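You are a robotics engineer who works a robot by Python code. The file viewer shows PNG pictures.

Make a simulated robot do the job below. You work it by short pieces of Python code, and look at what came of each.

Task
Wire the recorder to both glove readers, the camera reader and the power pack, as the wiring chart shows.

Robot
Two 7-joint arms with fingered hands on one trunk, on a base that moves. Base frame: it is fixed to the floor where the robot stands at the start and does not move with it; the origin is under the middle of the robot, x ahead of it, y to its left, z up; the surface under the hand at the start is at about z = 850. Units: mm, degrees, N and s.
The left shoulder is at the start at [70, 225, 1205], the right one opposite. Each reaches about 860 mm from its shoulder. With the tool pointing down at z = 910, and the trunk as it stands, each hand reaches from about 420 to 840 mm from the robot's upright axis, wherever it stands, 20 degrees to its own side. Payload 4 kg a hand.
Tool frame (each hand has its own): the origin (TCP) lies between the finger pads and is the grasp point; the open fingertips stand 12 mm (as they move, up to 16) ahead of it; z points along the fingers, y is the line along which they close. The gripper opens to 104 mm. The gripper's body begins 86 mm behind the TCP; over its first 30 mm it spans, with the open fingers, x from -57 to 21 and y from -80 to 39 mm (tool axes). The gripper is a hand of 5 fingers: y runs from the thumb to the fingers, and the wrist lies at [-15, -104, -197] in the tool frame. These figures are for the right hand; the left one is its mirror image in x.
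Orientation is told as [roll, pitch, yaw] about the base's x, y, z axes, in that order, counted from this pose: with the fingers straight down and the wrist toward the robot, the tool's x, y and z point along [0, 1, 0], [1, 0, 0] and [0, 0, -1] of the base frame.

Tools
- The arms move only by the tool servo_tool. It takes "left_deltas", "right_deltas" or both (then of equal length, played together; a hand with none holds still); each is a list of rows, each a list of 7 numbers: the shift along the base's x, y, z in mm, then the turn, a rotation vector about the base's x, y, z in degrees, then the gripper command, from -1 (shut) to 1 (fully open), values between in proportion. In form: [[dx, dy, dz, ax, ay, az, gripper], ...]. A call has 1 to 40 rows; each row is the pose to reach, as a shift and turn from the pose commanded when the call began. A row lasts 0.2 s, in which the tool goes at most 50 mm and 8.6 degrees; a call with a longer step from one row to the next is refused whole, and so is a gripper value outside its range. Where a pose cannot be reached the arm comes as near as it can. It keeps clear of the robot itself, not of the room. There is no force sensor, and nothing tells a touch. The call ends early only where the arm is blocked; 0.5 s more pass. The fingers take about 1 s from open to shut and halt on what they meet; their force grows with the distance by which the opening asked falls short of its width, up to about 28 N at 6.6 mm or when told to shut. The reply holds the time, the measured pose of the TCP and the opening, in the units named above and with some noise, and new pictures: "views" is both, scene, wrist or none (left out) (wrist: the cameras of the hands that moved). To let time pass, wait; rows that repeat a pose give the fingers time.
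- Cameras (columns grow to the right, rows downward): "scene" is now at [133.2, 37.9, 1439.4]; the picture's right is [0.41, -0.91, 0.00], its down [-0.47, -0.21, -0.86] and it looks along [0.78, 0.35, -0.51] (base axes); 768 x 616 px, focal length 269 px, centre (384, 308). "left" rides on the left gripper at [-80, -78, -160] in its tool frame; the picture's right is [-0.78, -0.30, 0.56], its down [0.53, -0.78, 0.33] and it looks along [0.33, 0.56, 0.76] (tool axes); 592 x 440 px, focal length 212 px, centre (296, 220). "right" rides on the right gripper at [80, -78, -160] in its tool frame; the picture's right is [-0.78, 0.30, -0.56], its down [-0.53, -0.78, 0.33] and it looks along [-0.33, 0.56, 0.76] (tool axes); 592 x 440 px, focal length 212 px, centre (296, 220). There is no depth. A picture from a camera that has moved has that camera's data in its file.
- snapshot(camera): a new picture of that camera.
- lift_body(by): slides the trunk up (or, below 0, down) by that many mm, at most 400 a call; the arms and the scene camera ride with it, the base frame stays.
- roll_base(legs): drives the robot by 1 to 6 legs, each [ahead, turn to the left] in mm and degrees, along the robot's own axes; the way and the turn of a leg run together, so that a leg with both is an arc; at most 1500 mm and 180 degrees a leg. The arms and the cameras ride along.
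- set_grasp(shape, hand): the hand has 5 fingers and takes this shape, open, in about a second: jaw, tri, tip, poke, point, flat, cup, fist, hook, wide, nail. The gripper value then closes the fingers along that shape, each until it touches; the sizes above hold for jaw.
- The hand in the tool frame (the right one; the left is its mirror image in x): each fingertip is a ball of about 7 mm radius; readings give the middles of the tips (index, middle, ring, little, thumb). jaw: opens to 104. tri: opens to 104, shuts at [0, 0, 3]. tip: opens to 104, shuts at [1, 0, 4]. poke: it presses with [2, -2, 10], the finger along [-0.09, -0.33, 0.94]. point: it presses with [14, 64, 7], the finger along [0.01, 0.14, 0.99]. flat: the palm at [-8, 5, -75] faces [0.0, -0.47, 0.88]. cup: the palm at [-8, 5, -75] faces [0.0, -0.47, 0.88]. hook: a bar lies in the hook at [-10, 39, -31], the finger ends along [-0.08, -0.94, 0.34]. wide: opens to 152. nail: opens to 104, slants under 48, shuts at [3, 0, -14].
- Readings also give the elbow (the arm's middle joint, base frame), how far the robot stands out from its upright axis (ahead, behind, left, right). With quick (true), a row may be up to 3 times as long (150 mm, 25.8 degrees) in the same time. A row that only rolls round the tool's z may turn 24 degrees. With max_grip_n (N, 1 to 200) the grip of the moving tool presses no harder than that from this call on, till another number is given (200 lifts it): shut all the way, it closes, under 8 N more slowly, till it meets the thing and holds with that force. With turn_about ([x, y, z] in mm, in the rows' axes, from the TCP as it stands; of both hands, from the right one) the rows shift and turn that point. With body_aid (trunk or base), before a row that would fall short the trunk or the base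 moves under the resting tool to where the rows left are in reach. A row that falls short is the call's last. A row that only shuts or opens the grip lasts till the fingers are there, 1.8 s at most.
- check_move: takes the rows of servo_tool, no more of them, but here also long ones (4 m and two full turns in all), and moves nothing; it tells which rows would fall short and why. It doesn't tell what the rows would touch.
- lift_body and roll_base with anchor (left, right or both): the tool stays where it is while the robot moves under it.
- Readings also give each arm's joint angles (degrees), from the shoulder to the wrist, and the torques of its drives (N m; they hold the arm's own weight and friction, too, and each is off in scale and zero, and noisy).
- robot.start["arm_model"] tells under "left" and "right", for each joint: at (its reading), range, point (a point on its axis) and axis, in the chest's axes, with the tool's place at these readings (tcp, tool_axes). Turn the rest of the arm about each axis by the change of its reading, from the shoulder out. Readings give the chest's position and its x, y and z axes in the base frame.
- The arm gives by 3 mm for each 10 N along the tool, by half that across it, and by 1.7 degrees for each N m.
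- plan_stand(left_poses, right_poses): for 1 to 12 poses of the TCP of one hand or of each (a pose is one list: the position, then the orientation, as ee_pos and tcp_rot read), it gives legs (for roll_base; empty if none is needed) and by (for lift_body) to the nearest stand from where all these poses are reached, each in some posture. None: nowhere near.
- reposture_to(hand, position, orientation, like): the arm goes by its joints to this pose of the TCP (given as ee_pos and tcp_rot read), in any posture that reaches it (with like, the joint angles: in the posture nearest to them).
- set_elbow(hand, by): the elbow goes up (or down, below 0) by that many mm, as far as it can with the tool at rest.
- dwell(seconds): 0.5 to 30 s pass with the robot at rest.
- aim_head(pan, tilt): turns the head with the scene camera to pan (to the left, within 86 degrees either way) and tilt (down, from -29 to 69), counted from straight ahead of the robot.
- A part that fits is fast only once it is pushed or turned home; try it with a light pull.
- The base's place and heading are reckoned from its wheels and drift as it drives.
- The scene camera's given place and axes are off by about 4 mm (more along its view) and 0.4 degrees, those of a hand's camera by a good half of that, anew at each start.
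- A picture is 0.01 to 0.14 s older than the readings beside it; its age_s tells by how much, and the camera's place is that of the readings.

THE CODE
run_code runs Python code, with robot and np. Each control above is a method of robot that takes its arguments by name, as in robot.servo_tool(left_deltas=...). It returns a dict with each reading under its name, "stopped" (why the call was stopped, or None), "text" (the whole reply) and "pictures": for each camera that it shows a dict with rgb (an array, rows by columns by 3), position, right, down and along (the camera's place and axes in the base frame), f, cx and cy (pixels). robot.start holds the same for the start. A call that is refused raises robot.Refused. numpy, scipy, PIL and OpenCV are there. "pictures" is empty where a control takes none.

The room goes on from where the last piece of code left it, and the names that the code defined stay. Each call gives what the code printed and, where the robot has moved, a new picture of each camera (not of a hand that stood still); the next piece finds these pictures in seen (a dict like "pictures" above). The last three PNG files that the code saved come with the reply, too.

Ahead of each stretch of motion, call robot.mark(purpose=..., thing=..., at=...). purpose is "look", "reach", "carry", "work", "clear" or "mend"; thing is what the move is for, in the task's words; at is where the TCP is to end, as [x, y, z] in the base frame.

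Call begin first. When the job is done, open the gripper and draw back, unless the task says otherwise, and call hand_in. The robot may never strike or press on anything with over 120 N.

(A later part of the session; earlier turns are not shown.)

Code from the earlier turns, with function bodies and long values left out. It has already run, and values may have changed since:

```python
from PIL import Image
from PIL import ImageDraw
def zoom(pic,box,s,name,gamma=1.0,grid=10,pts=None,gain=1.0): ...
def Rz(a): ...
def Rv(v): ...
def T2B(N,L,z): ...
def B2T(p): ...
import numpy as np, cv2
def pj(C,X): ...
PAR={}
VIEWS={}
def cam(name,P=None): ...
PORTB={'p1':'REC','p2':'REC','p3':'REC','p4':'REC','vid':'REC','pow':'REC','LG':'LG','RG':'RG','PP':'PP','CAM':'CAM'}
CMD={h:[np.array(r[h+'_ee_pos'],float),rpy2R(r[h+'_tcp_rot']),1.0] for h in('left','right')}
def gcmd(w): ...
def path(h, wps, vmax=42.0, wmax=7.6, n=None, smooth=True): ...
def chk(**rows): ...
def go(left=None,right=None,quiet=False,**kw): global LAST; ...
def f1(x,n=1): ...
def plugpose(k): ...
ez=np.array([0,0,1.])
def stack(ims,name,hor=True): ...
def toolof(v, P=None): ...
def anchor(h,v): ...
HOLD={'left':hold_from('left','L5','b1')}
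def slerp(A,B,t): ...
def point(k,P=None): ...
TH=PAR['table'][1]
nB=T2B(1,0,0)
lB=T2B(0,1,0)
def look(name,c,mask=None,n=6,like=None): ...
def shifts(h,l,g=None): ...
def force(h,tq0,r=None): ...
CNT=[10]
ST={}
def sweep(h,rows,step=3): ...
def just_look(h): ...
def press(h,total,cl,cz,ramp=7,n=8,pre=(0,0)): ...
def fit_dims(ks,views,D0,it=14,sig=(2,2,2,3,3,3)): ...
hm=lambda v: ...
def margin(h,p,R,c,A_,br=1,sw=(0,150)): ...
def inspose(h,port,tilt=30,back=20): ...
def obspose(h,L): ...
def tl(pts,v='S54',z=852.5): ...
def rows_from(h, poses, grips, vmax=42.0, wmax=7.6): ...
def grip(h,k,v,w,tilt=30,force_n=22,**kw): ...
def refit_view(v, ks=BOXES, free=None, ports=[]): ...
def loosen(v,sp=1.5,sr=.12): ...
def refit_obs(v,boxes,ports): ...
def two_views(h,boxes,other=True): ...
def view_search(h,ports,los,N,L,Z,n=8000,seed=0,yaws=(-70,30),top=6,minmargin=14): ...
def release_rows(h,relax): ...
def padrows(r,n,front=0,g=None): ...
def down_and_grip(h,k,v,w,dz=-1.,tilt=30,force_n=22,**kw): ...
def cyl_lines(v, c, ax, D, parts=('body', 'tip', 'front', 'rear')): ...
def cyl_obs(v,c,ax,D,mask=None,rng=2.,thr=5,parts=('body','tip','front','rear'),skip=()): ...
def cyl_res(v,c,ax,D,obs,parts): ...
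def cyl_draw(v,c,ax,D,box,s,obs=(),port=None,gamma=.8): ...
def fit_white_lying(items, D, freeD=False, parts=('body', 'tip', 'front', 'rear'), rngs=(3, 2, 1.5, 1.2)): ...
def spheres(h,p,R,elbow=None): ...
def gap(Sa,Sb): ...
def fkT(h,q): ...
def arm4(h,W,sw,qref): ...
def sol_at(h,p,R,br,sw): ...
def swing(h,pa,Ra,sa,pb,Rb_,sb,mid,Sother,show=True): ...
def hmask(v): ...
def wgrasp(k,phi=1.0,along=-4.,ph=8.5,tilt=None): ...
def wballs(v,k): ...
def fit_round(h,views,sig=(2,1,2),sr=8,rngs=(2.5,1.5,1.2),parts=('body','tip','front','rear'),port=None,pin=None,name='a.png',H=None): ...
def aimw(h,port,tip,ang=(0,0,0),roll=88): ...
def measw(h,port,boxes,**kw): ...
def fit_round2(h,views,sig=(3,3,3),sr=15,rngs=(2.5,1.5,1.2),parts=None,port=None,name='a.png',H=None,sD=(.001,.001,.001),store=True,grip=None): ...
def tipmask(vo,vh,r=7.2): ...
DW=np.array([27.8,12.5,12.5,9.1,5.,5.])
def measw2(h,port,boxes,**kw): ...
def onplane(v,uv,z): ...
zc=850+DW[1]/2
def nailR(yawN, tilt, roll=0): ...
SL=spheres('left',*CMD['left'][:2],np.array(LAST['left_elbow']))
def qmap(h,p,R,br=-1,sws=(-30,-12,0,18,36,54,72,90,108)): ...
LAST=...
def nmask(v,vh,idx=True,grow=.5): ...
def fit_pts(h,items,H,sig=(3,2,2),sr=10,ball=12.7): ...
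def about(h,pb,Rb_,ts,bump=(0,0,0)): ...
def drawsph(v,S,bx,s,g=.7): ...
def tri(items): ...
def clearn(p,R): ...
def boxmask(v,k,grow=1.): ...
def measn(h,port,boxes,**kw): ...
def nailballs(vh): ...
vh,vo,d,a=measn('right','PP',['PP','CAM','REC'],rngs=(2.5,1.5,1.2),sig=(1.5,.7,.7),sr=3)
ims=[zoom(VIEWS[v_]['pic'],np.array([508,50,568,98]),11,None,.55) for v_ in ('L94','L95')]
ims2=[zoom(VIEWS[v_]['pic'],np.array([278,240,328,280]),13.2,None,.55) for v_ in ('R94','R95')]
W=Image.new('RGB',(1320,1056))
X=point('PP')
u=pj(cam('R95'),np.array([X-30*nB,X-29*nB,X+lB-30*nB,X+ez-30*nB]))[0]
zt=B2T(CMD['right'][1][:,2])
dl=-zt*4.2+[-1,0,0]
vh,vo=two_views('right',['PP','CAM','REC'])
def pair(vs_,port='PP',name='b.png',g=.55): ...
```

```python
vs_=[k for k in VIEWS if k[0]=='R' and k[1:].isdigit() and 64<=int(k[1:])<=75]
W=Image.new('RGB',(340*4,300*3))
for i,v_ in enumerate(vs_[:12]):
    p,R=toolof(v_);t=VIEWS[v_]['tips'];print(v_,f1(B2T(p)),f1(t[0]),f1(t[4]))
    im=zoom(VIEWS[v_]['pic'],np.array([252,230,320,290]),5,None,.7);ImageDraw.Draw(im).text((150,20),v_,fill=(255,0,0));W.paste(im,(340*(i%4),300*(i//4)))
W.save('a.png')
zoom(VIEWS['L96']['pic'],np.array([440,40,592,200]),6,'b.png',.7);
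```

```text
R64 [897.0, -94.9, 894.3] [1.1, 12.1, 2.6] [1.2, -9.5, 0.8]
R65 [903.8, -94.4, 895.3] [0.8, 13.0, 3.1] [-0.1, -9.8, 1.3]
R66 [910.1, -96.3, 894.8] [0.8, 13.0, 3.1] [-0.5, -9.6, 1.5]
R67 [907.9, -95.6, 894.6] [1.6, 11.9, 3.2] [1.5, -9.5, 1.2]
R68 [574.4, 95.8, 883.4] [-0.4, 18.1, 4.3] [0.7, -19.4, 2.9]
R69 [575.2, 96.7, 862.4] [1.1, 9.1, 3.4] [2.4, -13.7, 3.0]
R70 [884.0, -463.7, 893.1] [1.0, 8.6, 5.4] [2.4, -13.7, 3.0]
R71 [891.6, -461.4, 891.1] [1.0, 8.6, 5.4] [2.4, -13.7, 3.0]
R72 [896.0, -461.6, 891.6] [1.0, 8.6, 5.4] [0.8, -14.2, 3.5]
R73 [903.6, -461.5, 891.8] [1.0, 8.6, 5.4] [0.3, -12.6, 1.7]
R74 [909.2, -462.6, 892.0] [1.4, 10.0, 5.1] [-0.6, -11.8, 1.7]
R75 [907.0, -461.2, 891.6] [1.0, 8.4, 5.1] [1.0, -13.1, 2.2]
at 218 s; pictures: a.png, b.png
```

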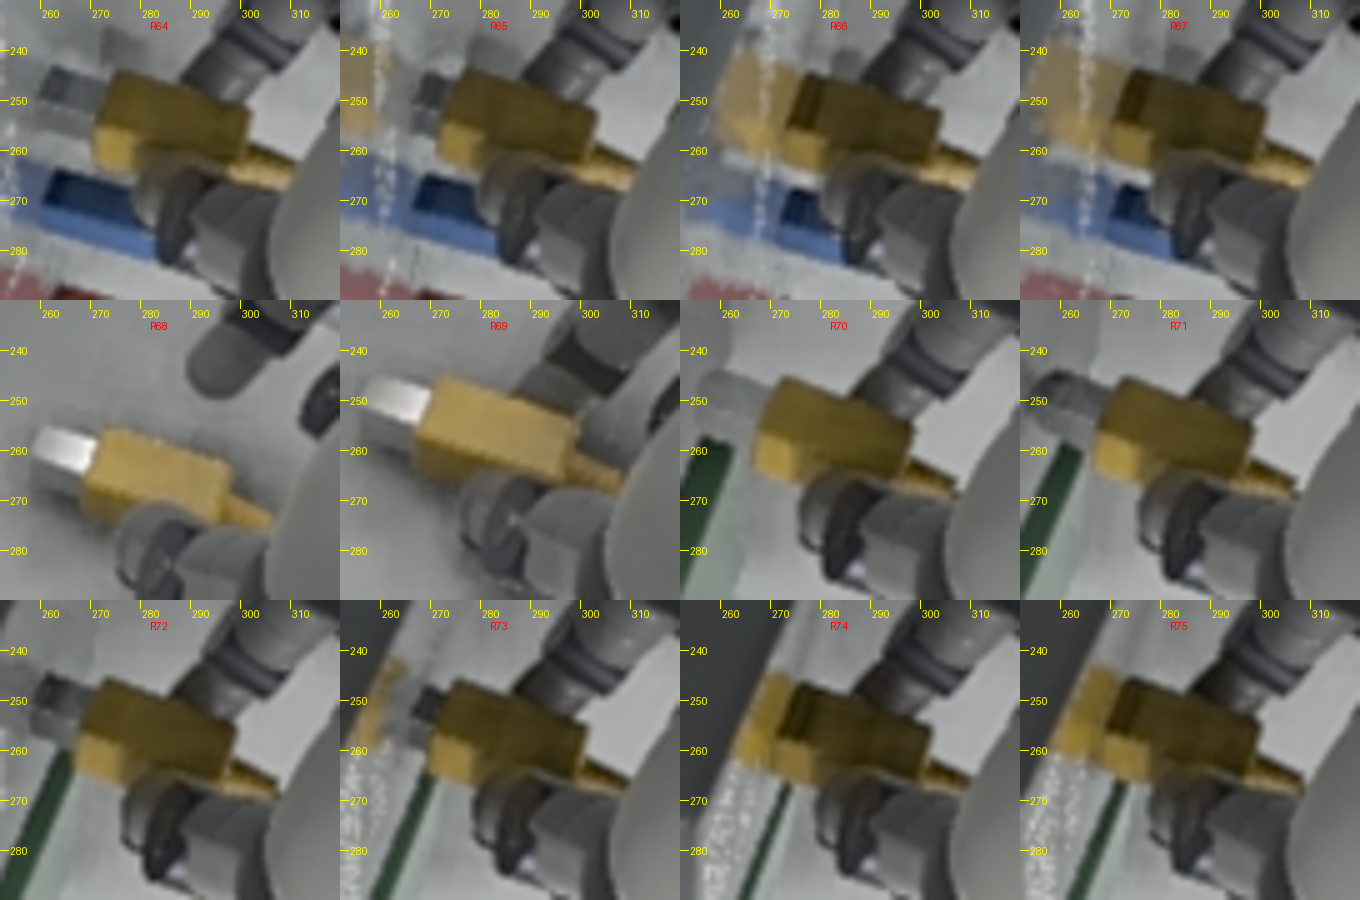

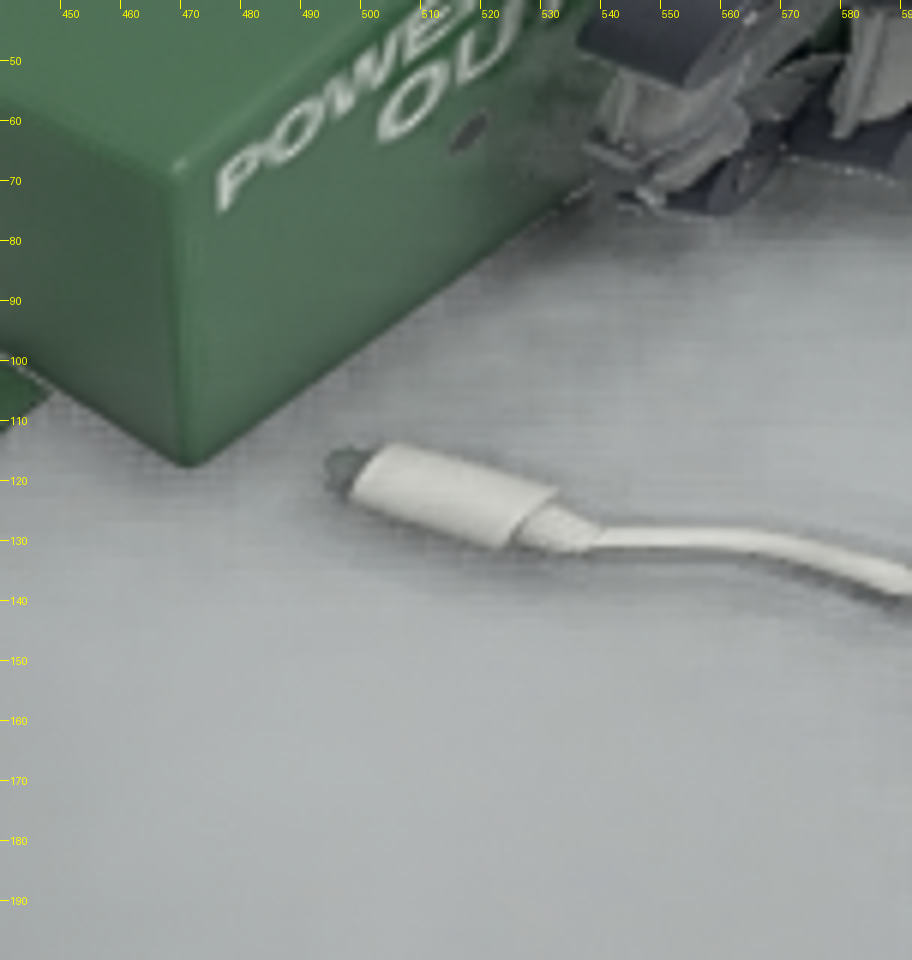

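```python
vs_=['R77','R78','R79','R81','R82','R89','R90','R91']
W=Image.new('RGB',(340*4,440*2))
for i,v_ in enumerate(vs_):
    im=zoom(VIEWS[v_]['pic'],np.array([276,234,310,278]),10,None,.7,gain=1.0);ImageDraw.Draw(im).text((250,20),v_,fill=(255,0,0));W.paste(im,(340*(i%4),440*(i//4)))
W.save('b.png')
CNT[0]+=1;vs='S%d'%CNT[0];look(vs,'scene');VIEWS[vs]['mask']=None
a_=onplane('L96',np.array([502.5,118.5]),zc);b_=onplane('L96',np.array([528,126]),zc);print(f1(B2T(a_)),f1(B2T(b_)),np.linalg.norm(a_-b_))
m_=(a_+b_)/2;PAR['p_w2'][:]=[m_[0],m_[1],np.degrees(np.arctan2(*(a_-b_)[[1,0]]))]
fit_white_lying({'w2':[('L96',None),(vs,None)]},DW,parts=('body','front','rear'),rngs=(2,1.5,1.2))
print('yaw rel N',PAR['p_w2'][2]-TH)
zoom(VIEWS['L96']['pic'],np.array([250,60,592,420]),3,'c.png',.8,grid=50);
```

```text
[901.1, -272.3, 856.2] [874.8, -278.2, 856.2] 26.876096711332448
D [27.80, 12.50, 9.10] median px 0.34
w2 T [887.43, -275.00, 856.24] yaw 16.3 moved [-0.57, 0.12, -7.73]
yaw rel N 4.8634068633068654
at 218 s; pictures: b.png, a.png, c.png
```

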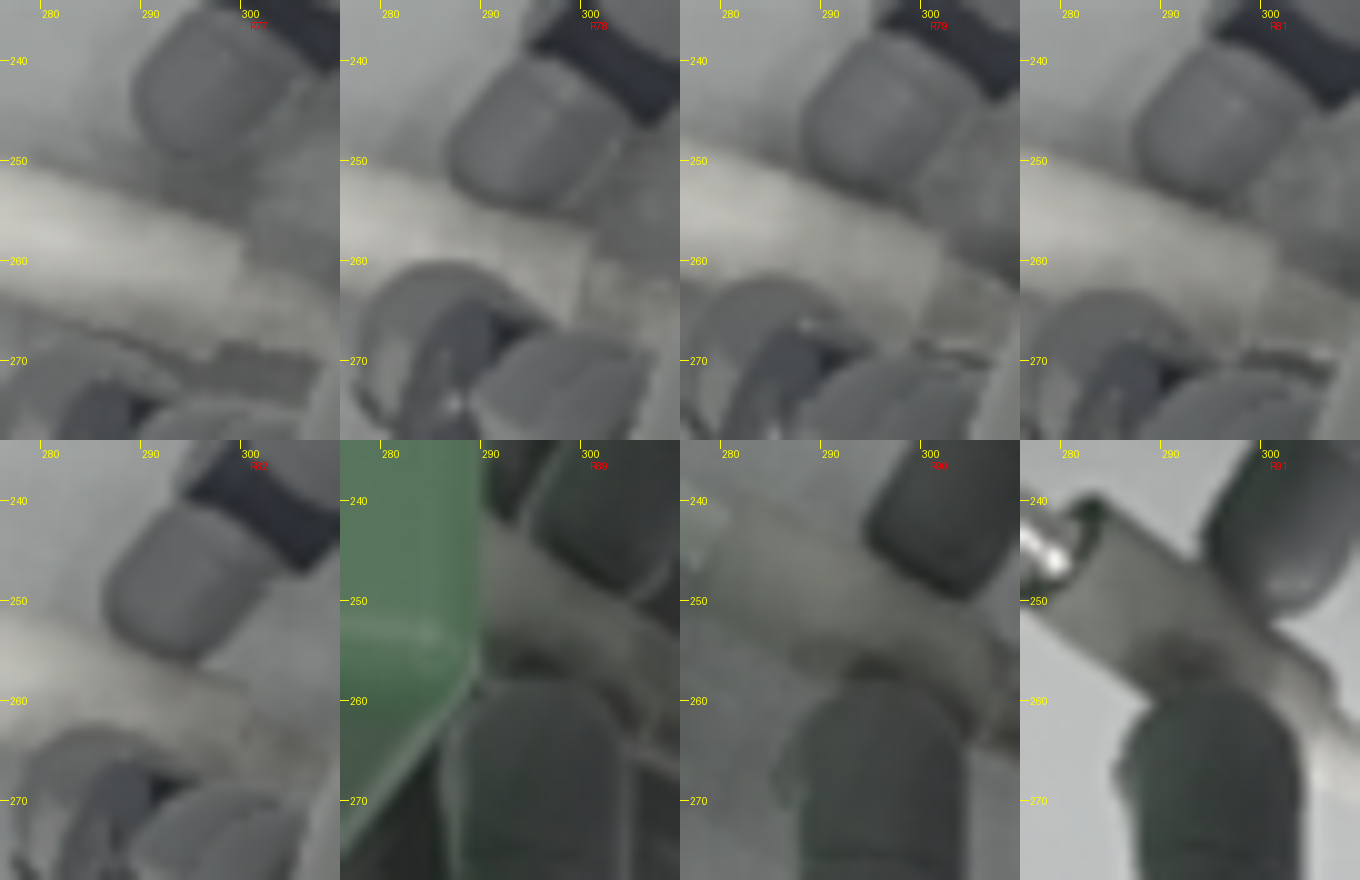

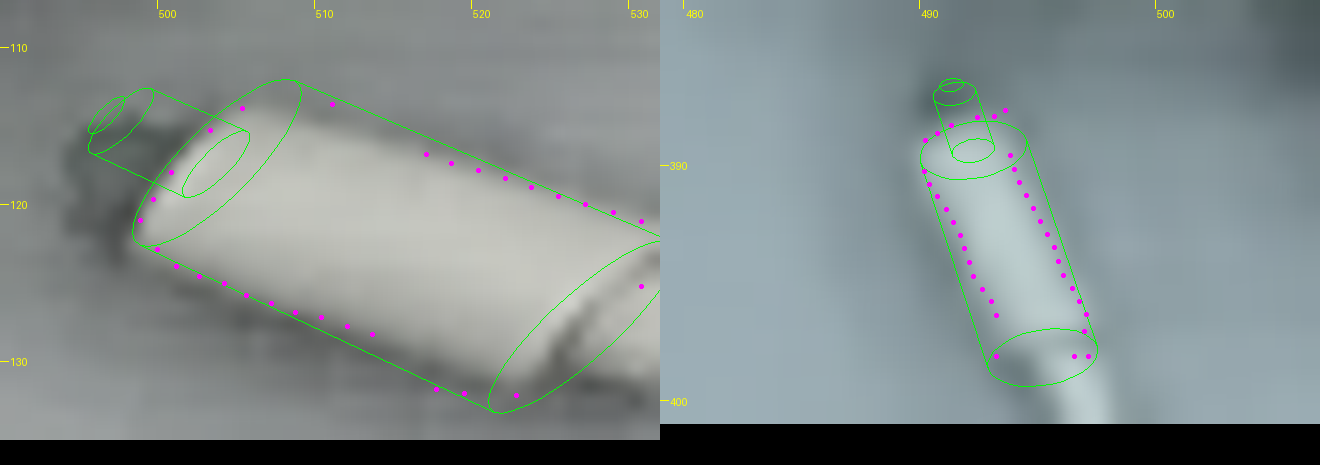

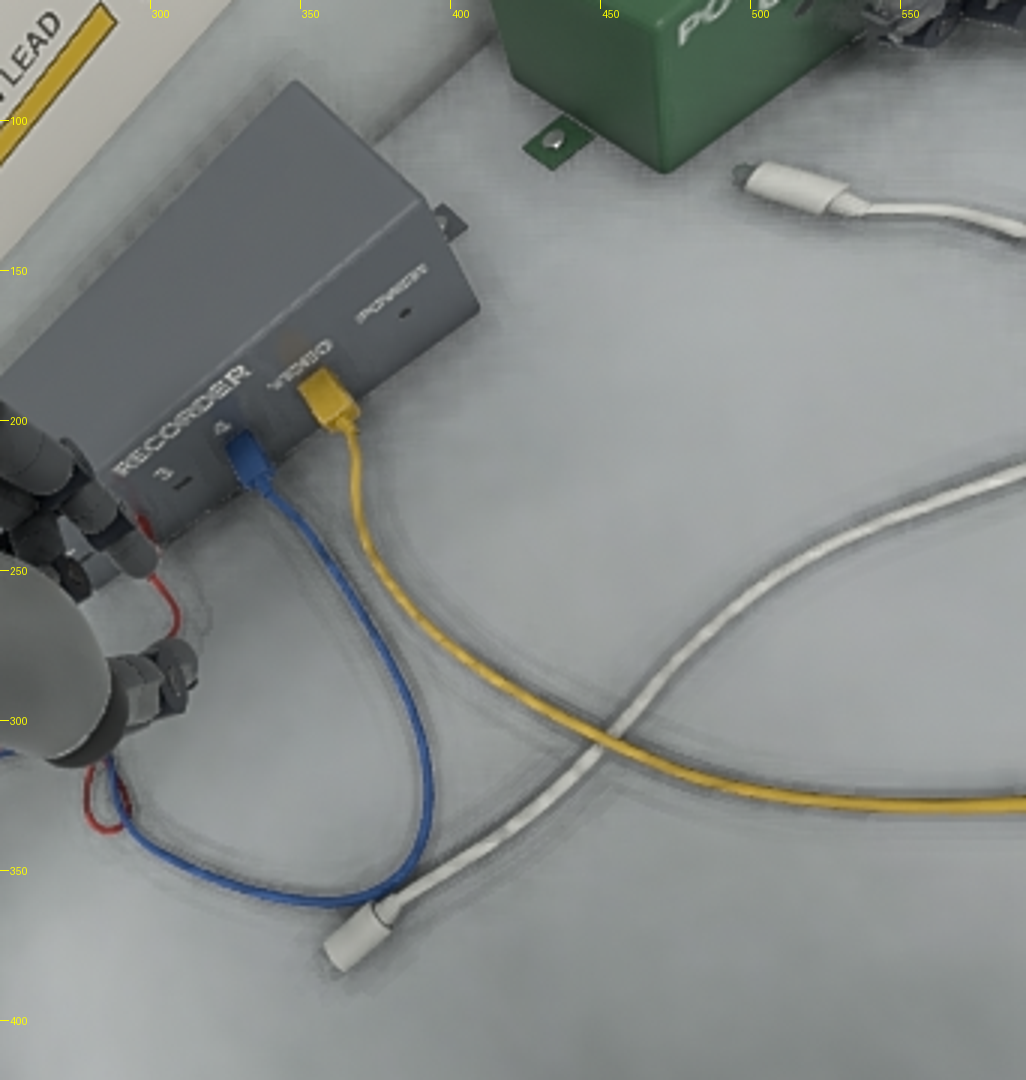

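```python
PAR['p_w2'][2]=TH+10
D_=DW.copy();D_[1:3]=11.6
print(fit_white_lying({'w2':[('L96',None),(vs,None)]},D_,freeD=True,parts=('body','front','rear'),rngs=(2,1.5,1.2)))
anchor('right','R96')
c,y=plugpose('w2');print('yaw',y-TH)
NT=np.array([2.8,-1.2,-14.7])
Rg=nailR(y-TH,14,-2);pin=np.r_[c[:2],858.3]+Rz(y)[:,0]*-6.5;pg=pin-Rg@NT;ph=pg+T2B(0,0,15)
pc,Rc=CMD['right'][:2];g=gcmd(17)
wps=[(T2B(887,-294,892),slerp(Rc,Rg,.25),-.85),(T2B(882,-284,885),slerp(Rc,Rg,.62),g),(ph,Rg,g)]
rows=path('right',wps,vmax=16,wmax=7.2);print(len(rows),f1(B2T(pg)));sweep('right',rows,2);chk(right=rows);qmap('right',ph,Rg)
print('gap to left',round(gap(spheres('right',ph,Rg,T2B(600,-380,1080)),SL)))
```

```text
D [26.41, 10.89, 9.10] median px 0.19
w2 T [888.73, -275.18, 855.44] yaw 22.9 moved [1.31, 0.09, 1.54]
[26.4 10.9 10.9  9.1  5.   5. ]
anchor shift [-0.91, 0.04, 0.16] [0.02, 0.12, -0.01]
yaw 11.53614463183588
12 [883.5, -278.0, 843.4]
[898, -300, 890] wrist [885, -439, 1065] cam [979, -410, 1029] low 15
[889, -295, 892] wrist [863, -396, 1089] cam [960, -375, 1055] low 25
[884, -290, 891] wrist [844, -342, 1104] cam [943, -329, 1072] low 27
[882, -284, 886] wrist [827, -285, 1102] cam [928, -281, 1075] low 25
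[883, -281, 876] wrist [813, -232, 1082] cam [916, -233, 1062] low 18
[883, -278, 861] wrist [802, -189, 1049] cam [906, -194, 1036] low 7
every row is in reach
right fingertips at the last pose, as now bent (base frame): [[923.0, -99.0, 874.0], [899.0, -99.0, 912.0], [882.0, -104.0, 914.0], [870.0, -108.0, 916.0], [917.0, -88.0, 875.0]]
  -30:[-54, -70, 70] m4 | -12:[-45, -81, 79] m16 | 0:[-38, -87, 86] m24 | 18:[-26, -94, 98] m21 | 36:[-13, -98, 111] m17 | 54:[1, -100, 125] m15 | 72:[15, -98, 138] m17 | 90:[28, -93, 151] m21 | 108:[39, -85, 163] m9
gap to left 67
at 218 s; pictures: scene, a.png
```

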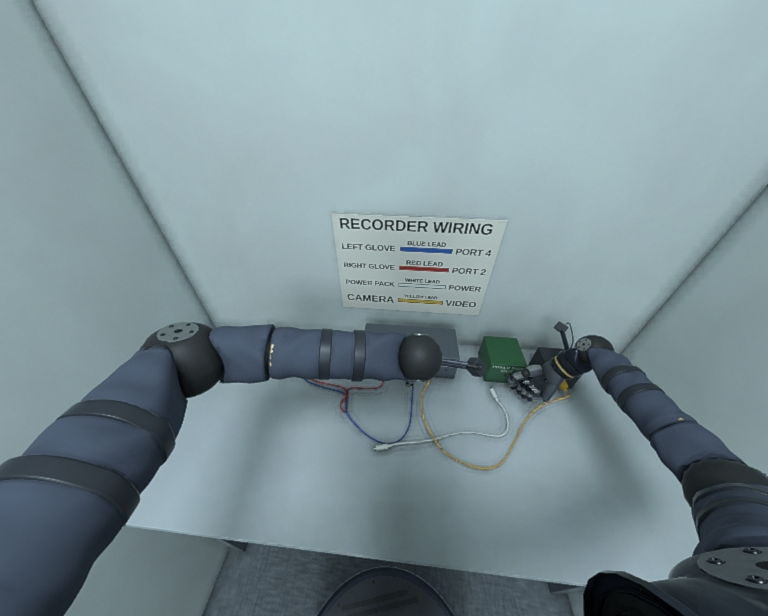

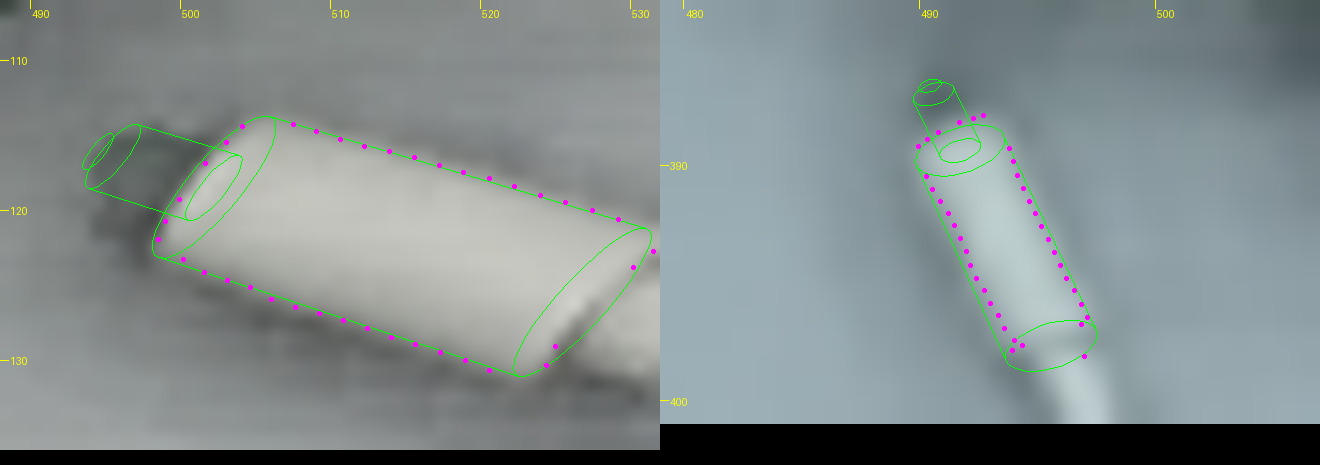

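```python
robot.mark(purpose='mend',thing='white lead: pick up the plug that slipped',at=pg.tolist())
go(right=rows,max_grip_n=18);print(LAST['right_fingertips'])
v=just_look('right');loosen(v);refit_view(v,['PP','CAM','REC'])
p,R=toolof(v);print('TCP',f1(B2T(p)))
D_=DW.copy();D_[1:3]=12.0
print(fit_white_lying({'w2':[(v,nmask(v,v))]},D_,parts=('body','front','rear','tip'),rngs=(2,1.5,1.2)));wballs(v,'w2')
zoom(VIEWS[v]['pic'],np.array([255,215,335,295]),12,'b.png',.6);
```

```text
right t 220.6 pos [920.3, -97.0, 858.9] T [882.9, -277.1, 858.9] rot [13.9, -2.0, -67.1] dev(T) [-0.6, 0.9, 0.5] [-0.0, 0.1, -0.0] gap 16.9
   q [23.5, 44.8, -46.3, 95.3, 10.1, -98.8, 133.8] tq [11.22, 7.81, 5.26, 4.78, -0.78, -0.29, 0.02] tips [2.9, 14.8, -13.9] [2.2, -15.8, -15.3] chest z 1314.4
[[2.9, 14.8, -13.9], [-8.6, -2.4, -47.6], [-24.8, -6.6, -54.8], [-36.2, -7.5, -62.7], [2.2, -15.8, -15.3]]
n 145 median 0.35 >3: 0 step 0.001
v_R98 0.05 0.13 0.01 -1.16 -0.52 0.63 +- 0.05 0.09 0.04 0.22 0.19 0.24
TCP [882.7, -277.6, 858.8]
D [27.80, 12.00, 9.10] median px 0.25
w2 T [886.23, -275.01, 855.99] yaw 23.9 moved [-2.48, -0.33, 0.97]
[27.8 12.  12.   9.1  5.   5. ]
balls along, across, above the axis [-4.80, -16.05, 17.21] [-5.21, 14.59, 17.41]
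at 221 s; pictures: scene, right, a.png, b.png
```

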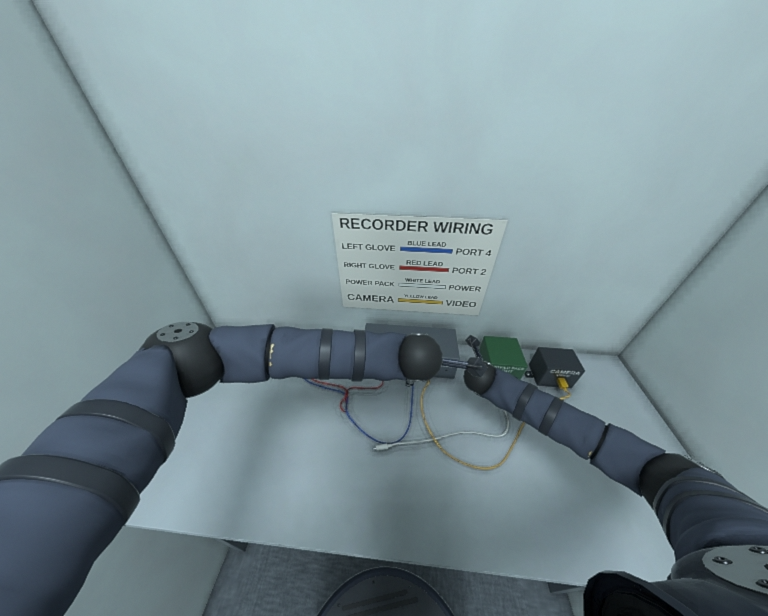

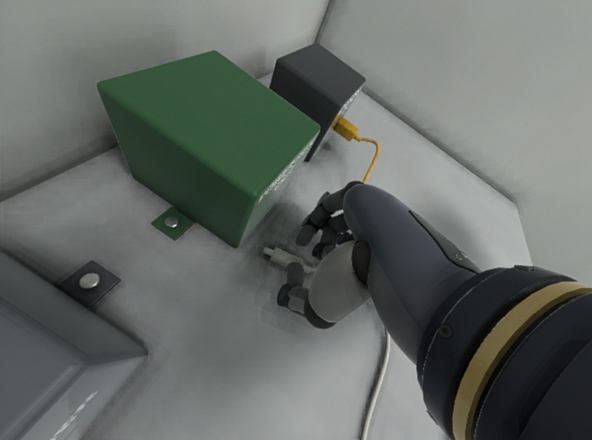

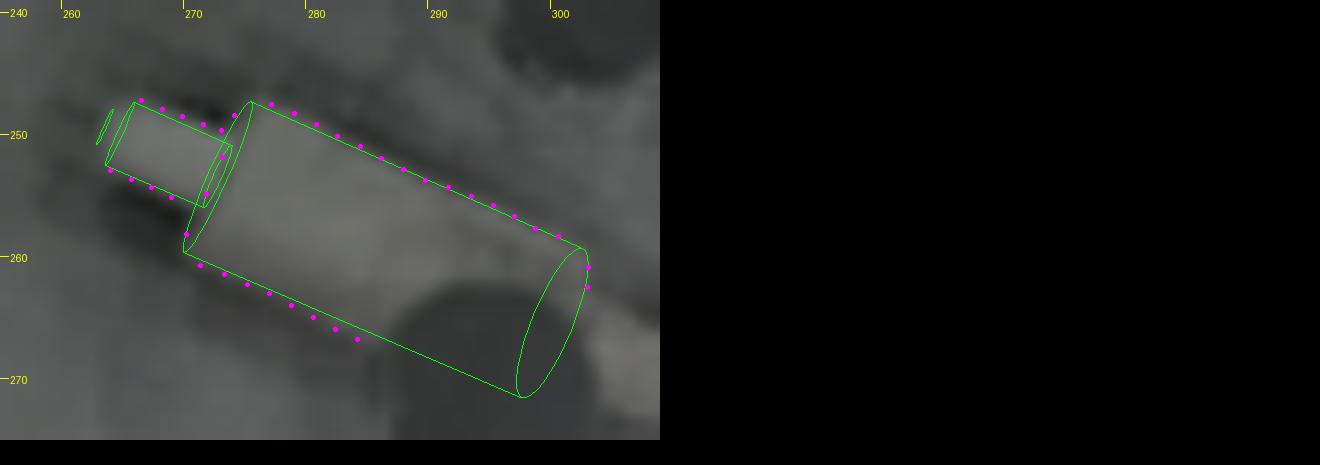

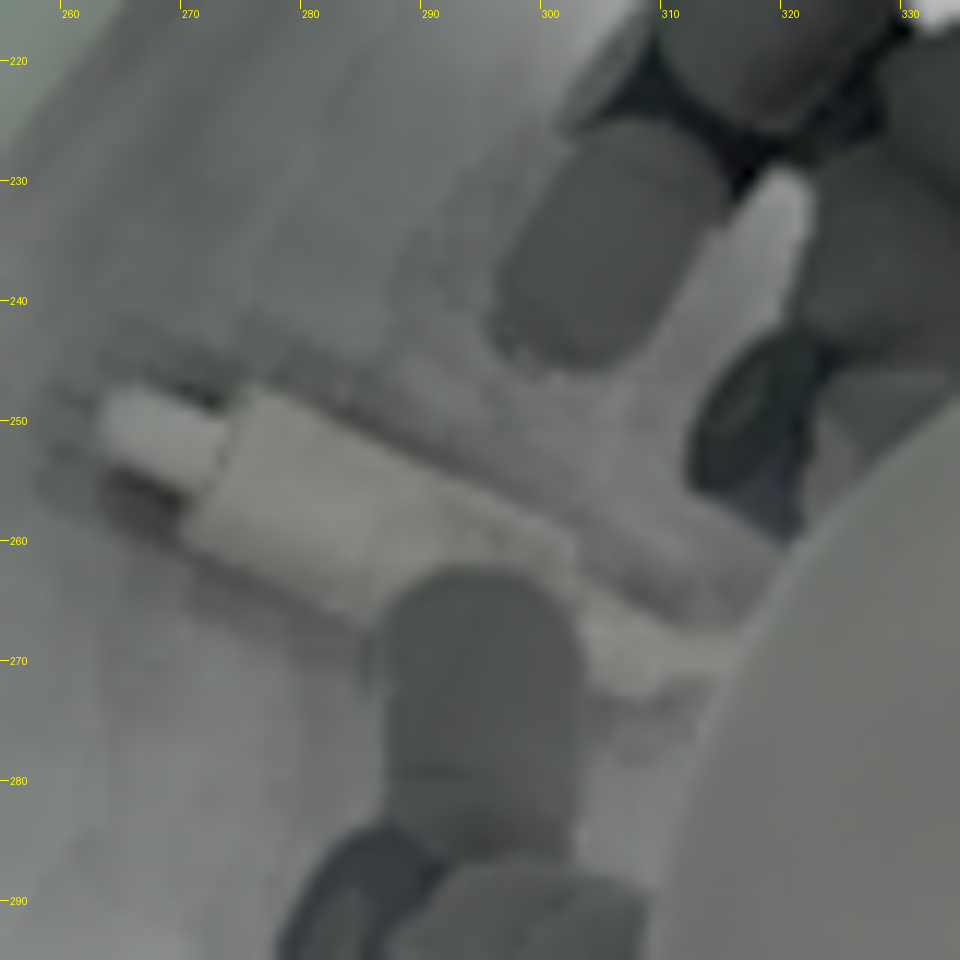

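```python
anchor('right',v)
B=VIEWS[v]['tips'][[0,4]]@R.T+p;mid=B.mean(0)
c,y=plugpose('w2');tgt=np.r_[c[:2],856.0]+Rz(y)@np.array([-6.5,0,0]);dl=tgt-mid;print(f1(B2T(dl)))
ST['tq0']=np.array(LAST['right_joint torques']);g=CMD['right'][2]
rows=np.array([np.r_[dl*[a,a,b],0,0,0,g] for a,b in((.6,.25),(1,.58),(1,.85),(1,1),(1,1))]+[np.r_[dl,0,0,0,-1]])
go(right=rows,max_grip_n=18);print(f1(force('right',ST['tq0'])[0]))
v=just_look('right');loosen(v);refit_view(v,['PP','CAM','REC'])
p,R=toolof(v);print('TCP',f1(B2T(p)));wballs(v,'w2')
zoom(VIEWS[v]['pic'],np.array([260,220,340,300]),12,'b.png',.6);
```

```text
anchor shift [-0.81, 0.43, 0.39] [0.13, 0.10, -0.17]
[-1.6, 0.4, -17.6]
right t 222.4 pos [918.7, -93.4, 843.3] T [882.1, -273.2, 843.3] rot [14.2, -2.0, -67.0] dev(T) [1.0, 3.9, 2.1] [-0.1, -0.3, 0.2] gap 10.2
   q [23.7, 44.2, -48.2, 93.2, 9.6, -96.8, 135.3] tq [8.83, 7.28, 3.86, 3.17, -0.41, -0.06, -0.03] tips [2.5, 11.0, -14.1] [3.2, -12.0, -16.3] chest z 1312.8
[1.9, -1.2, -6.7]
n 155 median 0.31 >3: 0 step 0.0
v_R99 0.15 0.14 -0.07 -1.37 -1.28 0.95 +- 0.04 0.08 0.04 0.20 0.17 0.23
TCP [881.9, -275.0, 844.0]
balls along, across, above the axis [-5.50, -9.57, 2.34] [-4.93, 13.48, 3.89]
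at 222 s; pictures: scene, right, b.png
```

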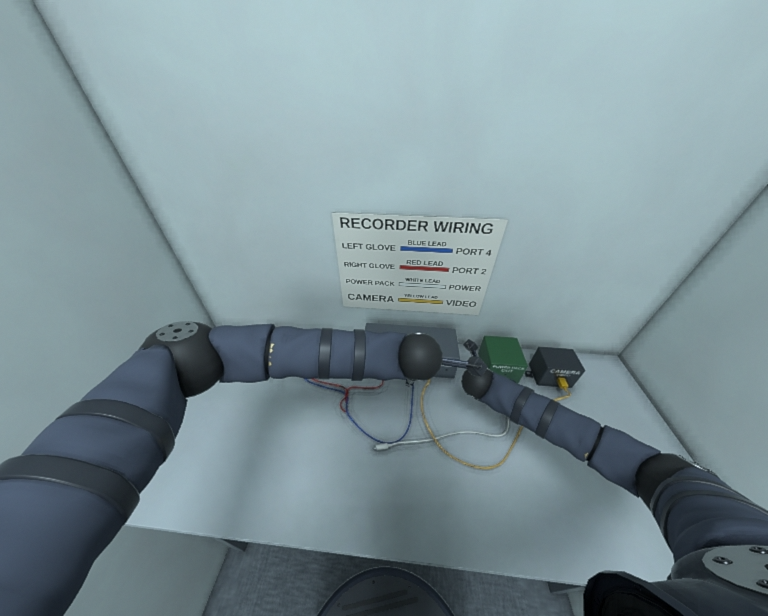

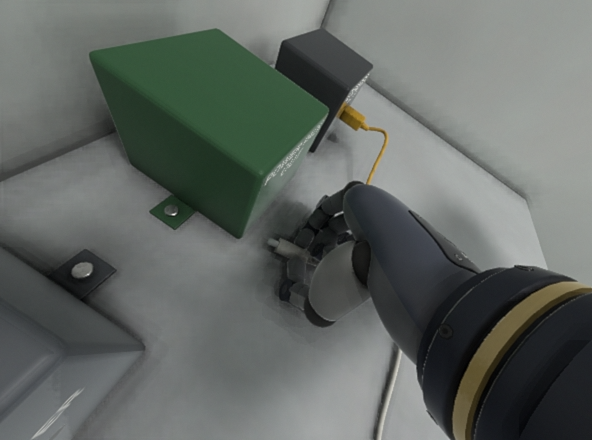

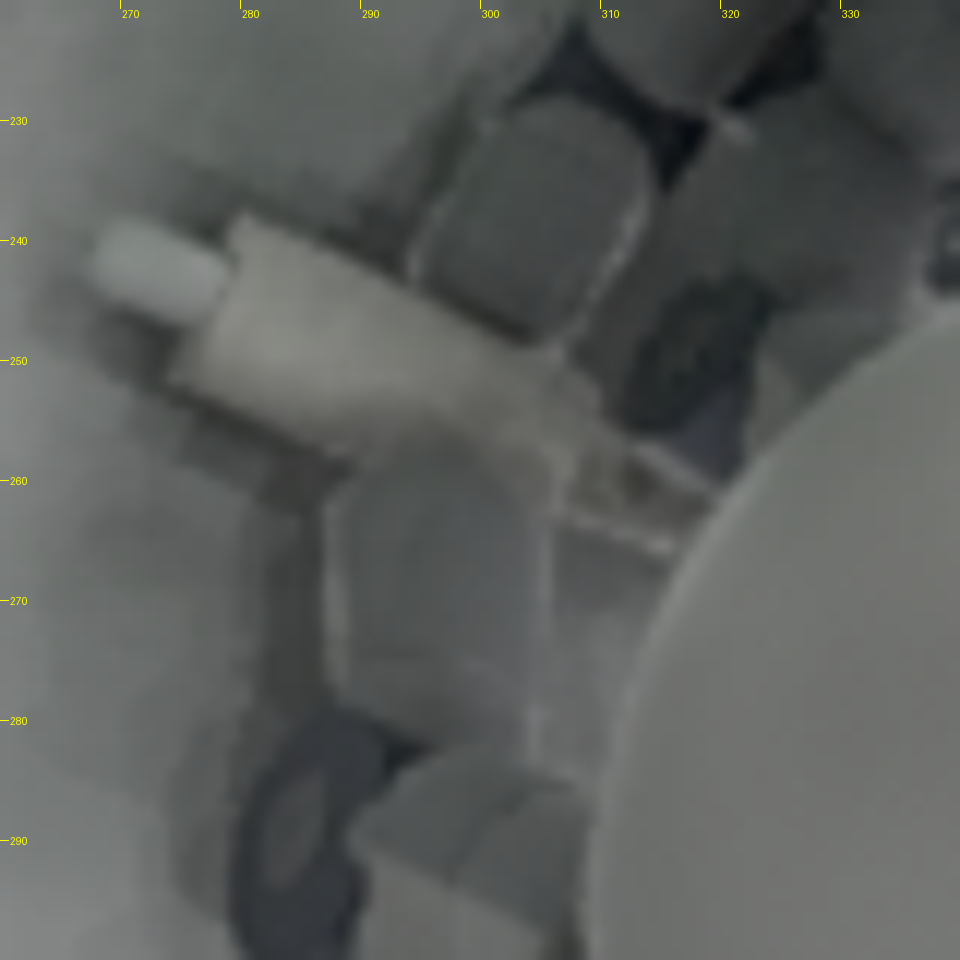

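```python
robot.mark(purpose='carry',thing='white lead: plug to the POWER PACK socket',at=(CMD['right'][0]+T2B(0,0,30)).tolist())
go(right=shifts('right',[(0,.5,1.5),(0,1,2.6),(0,1,3.0)]));print(f1(force('right',ST['tq0'])[0]))
v=just_look('right');loosen(v);refit_view(v,['PP','CAM','REC'])
p,R=toolof(v);print('TCP',f1(B2T(p)));wballs(v,'w2')
stack([zoom(VIEWS[v_]['pic'],np.array([262,224,322,290]),11,None,.6) for v_ in ('R99',v)],'b.png');
```

```text
right t 223.5 pos [920.7, -93.8, 843.2] T [884.0, -274.0, 843.2] rot [13.9, -2.1, -66.9] dev(T) [2.9, 2.1, -1.0] [-0.2, -0.0, 0.3] gap 6.8
   q [23.9, 44.0, -48.2, 93.1, 9.5, -97.2, 135.1] tq [10.38, 7.38, 4.7, 4.49, -0.47, -0.2, -0.06] tips [6.0, 8.7, -13.6] [3.2, -12.0, -16.3] chest z 1313.2
[-0.2, 0.2, -2.1]
n 157 median 0.31 >3: 0 step 0.0
v_R100 0.19 0.10 -0.07 -0.47 -0.40 -0.01 +- 0.04 0.08 0.04 0.20 0.17 0.22
TCP [882.4, -275.1, 843.8]
balls along, across, above the axis [-1.39, -7.51, 2.49] [-4.37, 13.30, 3.72]
at 224 s; pictures: scene, right, b.png
```

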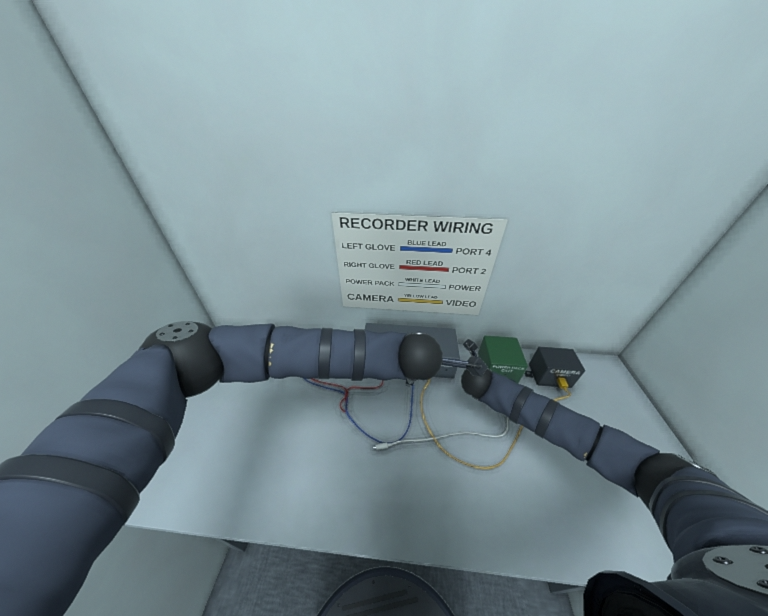

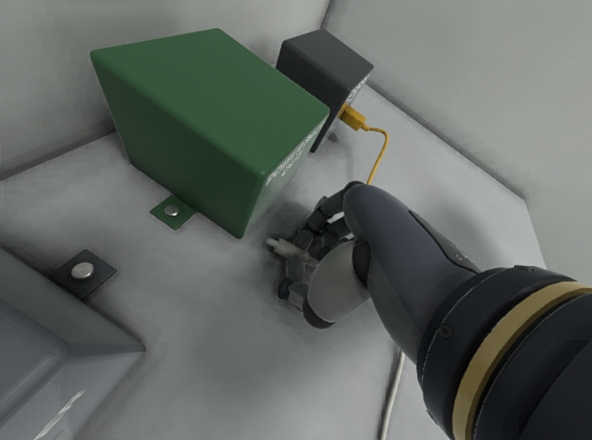

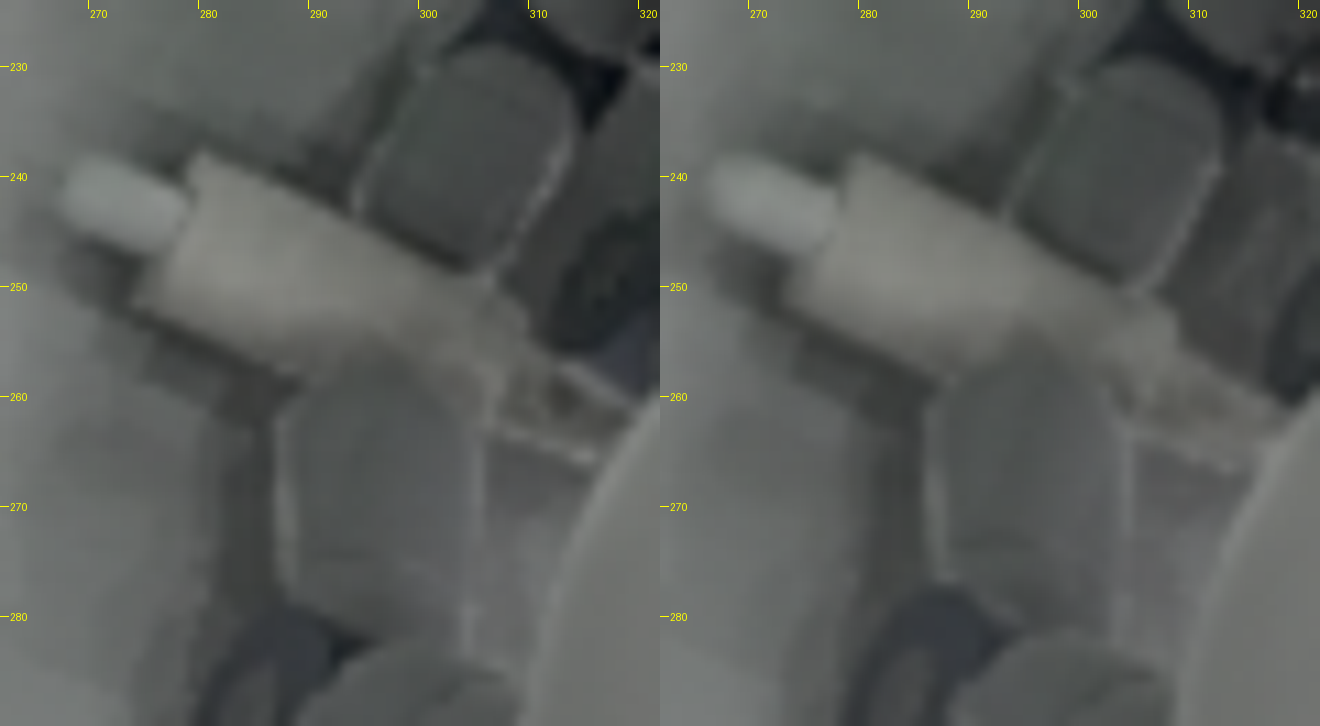

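```python
fit_white_lying({'w2':[(v,nmask(v,v))]},DW,parts=('body','front','rear','tip'),rngs=(3,2,1.5,1.2));wballs(v,'w2')
c,y=plugpose('w2');c=np.r_[c[:2],850+DW[1]/2];HOLD['right']=(R.T@(c-p),R.T@Rz(y));print(HOLD['right'][0],HOLD['right'][1][:,0])
anchor('right',v);ROLLW=62
p2,R2=aimw('right','PP',(-8,0,0),(0,0,0),ROLLW);pc,Rc=CMD['right'][:2];ch_=HOLD['right'][0];ca,cb=pc+Rc@ch_,p2+R2@ch_
wps=[]
for s,sz,sr in((0,.2,0),(.12,.55,.1),(.45,.92,.42),(.8,1.03,.78),(1,1,1)):
    Rk=slerp(Rc,R2,sr);wps.append((ca+(cb-ca)*[s,s,sz]-Rk@ch_,Rk,None))
rows=path('right',wps,vmax=11,wmax=7.6);print(len(rows));sweep('right',rows,2);clearn(p2+17*nB,R2);r=chk(right=rows)
```

```text
D [27.80, 12.50, 9.10] median px 0.23
w2 T [887.22, -273.34, 856.24] yaw 21.6 moved [0.63, 1.83, -2.27]
balls along, across, above the axis [-2.35, -9.03, 2.49] [-6.15, 11.65, 3.72]
[  7.9  -0.4 -10.9] [1.  0.  0.2]
anchor shift [1.30, 1.05, -0.44] [-0.11, -0.08, 0.05]
12
[882, -275, 847] wrist [800, -179, 1031] cam [904, -185, 1019] low -6
[883, -278, 864] wrist [804, -201, 1058] cam [908, -208, 1044] low 8
[885, -282, 875] wrist [812, -252, 1083] cam [916, -258, 1066] low 16
[887, -287, 881] wrist [819, -305, 1092] cam [922, -310, 1071] low 18
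[889, -291, 884] wrist [824, -358, 1087] cam [926, -361, 1062] low 19
[891, -295, 885] wrist [827, -400, 1072] cam [928, -401, 1045] low 14
   (2.4, -34, -20) before face 14.6 L -296 z 925 over table 66.7
   (-4.5, -44, -54) before face 24.8 L -318 z 949 over table 85.8
   (4.8, -25, -85) before face 19.9 L -356 z 949 over table 82.5
   (4, 24, -23) before face 13.1 L -328 z 876 over table 18.7
   (6, 42, -41) before face 14.6 L -352 z 870 over table 11.5
   (11, 32, -72) before face 14.5 L -374 z 894 over table 32.8
every row is in reach
right fingertips at the last pose, as now bent (base frame): [[937.0, -129.0, 883.0], [919.0, -161.0, 914.0], [902.0, -166.0, 917.0], [891.0, -170.0, 919.0], [934.0, -120.0, 903.0]]
at 224 s; pictures: scene, a.png
```

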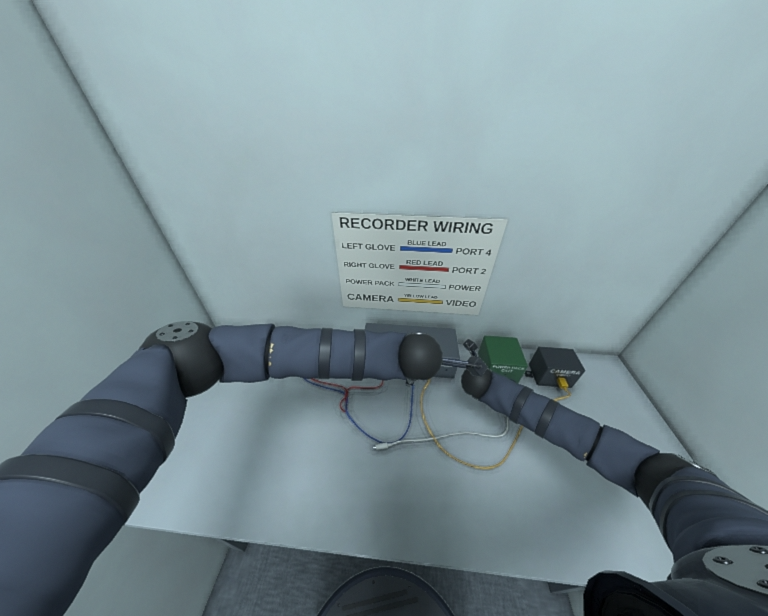

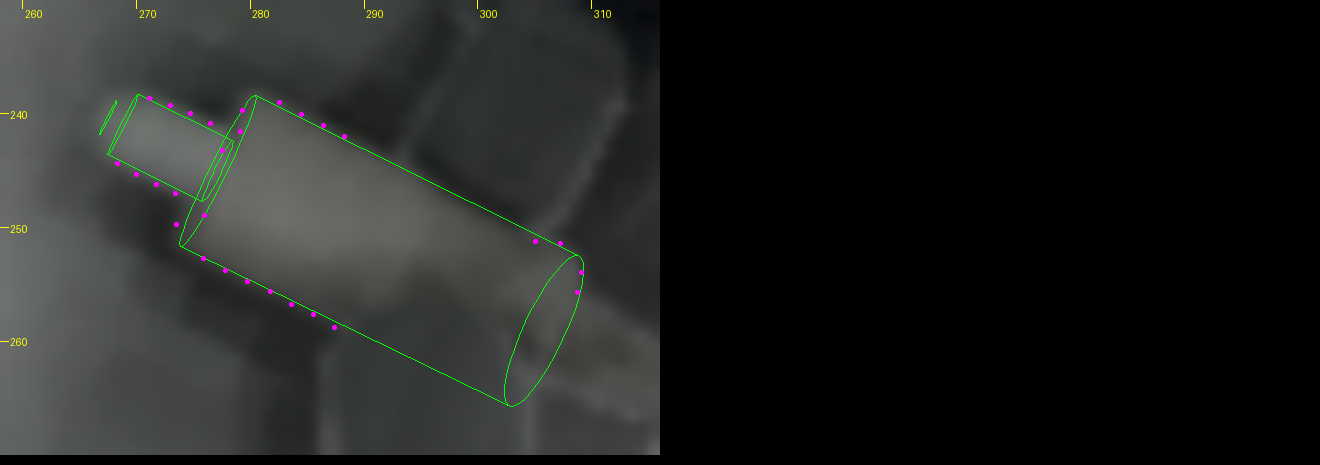

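```python
robot.mark(purpose='carry',thing='white lead: plug to the POWER PACK socket',at=p2.tolist())
go(right=rows)
H1=(HOLD['right'][0].copy(),HOLD['right'][1].copy())
vh,vo=two_views('right',['PP','CAM','REC']);print(' TCP',f1(B2T(toolof(vh)[0]),2))
def multi(h,vh,vo,port,H,pivots=(0,-7,-14,7),name='a.png',**kw):
    m=nmask(vh,vh)
    if B2T(cam(vh)[1])[0]>929: m=m|boxmask(vh,PORTB[port],.3)
    V=[(vh,m),(vo,nmask(vo,vh,False,0))];out=[]
    for pv in pivots:
        Hk=(H[0],Rv([0,-pv,0])@H[1]);print('start',pv,end=' ')
        out.append(fit_round2(h,V,port=port,H=Hk,name='z.png',rngs=(3,2,1.5,1.2),**kw)[:2]+(HOLD[h],));print('    tilt',round(np.degrees(np.arcsin(HOLD[h][1][2,0])),1))
    return V,out
V,out=multi('right',vh,vo,'PP',H1)
pair([(vh,vo)])
```

```text
right t 226.7 pos [931.4, -112.3, 884.8] T [890.8, -294.3, 884.8] rot [16.5, 59.8, -75.8] dev(T) [-0.6, 1.3, -0.5] [-0.2, -0.2, 0.1] gap 6.1
   q [3.0, 58.3, -13.8, 84.9, 77.7, -60.7, 111.8] tq [8.49, 13.81, 6.03, 4.7, 0.31, 0.31, 0.02] tips [2.5, 9.5, -13.1] [3.9, -12.4, -16.3] chest z 1315.8
n 167 median 0.41 >3: 0 step 0.003
v_R101 0.04 0.09 -0.07 -1.10 -1.48 -0.08 +- 0.04 0.08 0.03 0.19 0.11 0.17
L101 pow [0.01, -0.02] [0.06, 0.06] [-70.8, 20.9]
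n 89 median 0.15 >3: 0 step 0.011
v_L101 0.01 -0.04 -0.04 1.06 -1.29 0.54 +- 0.07 0.10 0.06 0.46 0.49 0.65
 true-cmd [-0.69, -1.72, -0.87]
 TCP [890.71, -297.28, 884.48]
start 0  x [0.67, -0.24, -0.76, -2.28, -1.68, -0.00, -0.00, -0.00] n [29, 24] median px 0.18 balls in plug frame [-5.9, -9.9, 2.2, -6.3, 12.1, 4.9] plug in tool [8.4, -0.1, -10.0]
 tip rel. PP: N,L,z [-8.11, -2.38, -1.46] turn about L,z [0.2, -3.0]
    tilt 11.8
start -7  x [0.56, -0.25, -0.82, 4.68, -1.93, -0.00, -0.00, 0.00] n [29, 24] median px 0.19 balls in plug frame [-5.9, -9.9, 2.2, -6.3, 12.2, 4.8] plug in tool [8.4, -0.1, -10.0]
 tip rel. PP: N,L,z [-8.13, -2.39, -1.45] turn about L,z [0.2, -3.0]
    tilt 11.8
start -14  x [0.46, -0.24, -0.90, 11.62, -2.27, -0.00, -0.00, -0.00] n [29, 24] median px 0.18 balls in plug frame [-5.9, -9.9, 2.3, -6.3, 12.2, 4.8] plug in tool [8.4, -0.1, -10.0]
 tip rel. PP: N,L,z [-8.12, -2.41, -1.46] turn about L,z [0.2, -3.1]
    tilt 11.7
start 7  x [0.75, -0.24, -0.66, -9.27, -1.47, -0.00, -0.00, 0.00] n [29, 24] median px 0.18 balls in plug frame [-5.9, -9.9, 2.1, -6.3, 12.1, 4.9] plug in tool [8.4, -0.1, -10.0]
 tip rel. PP: N,L,z [-8.12, -2.39, -1.46] turn about L,z [0.2, -3.0]
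    tilt 11.8
at 227 s; pictures: scene, right, z.png, b.png
```

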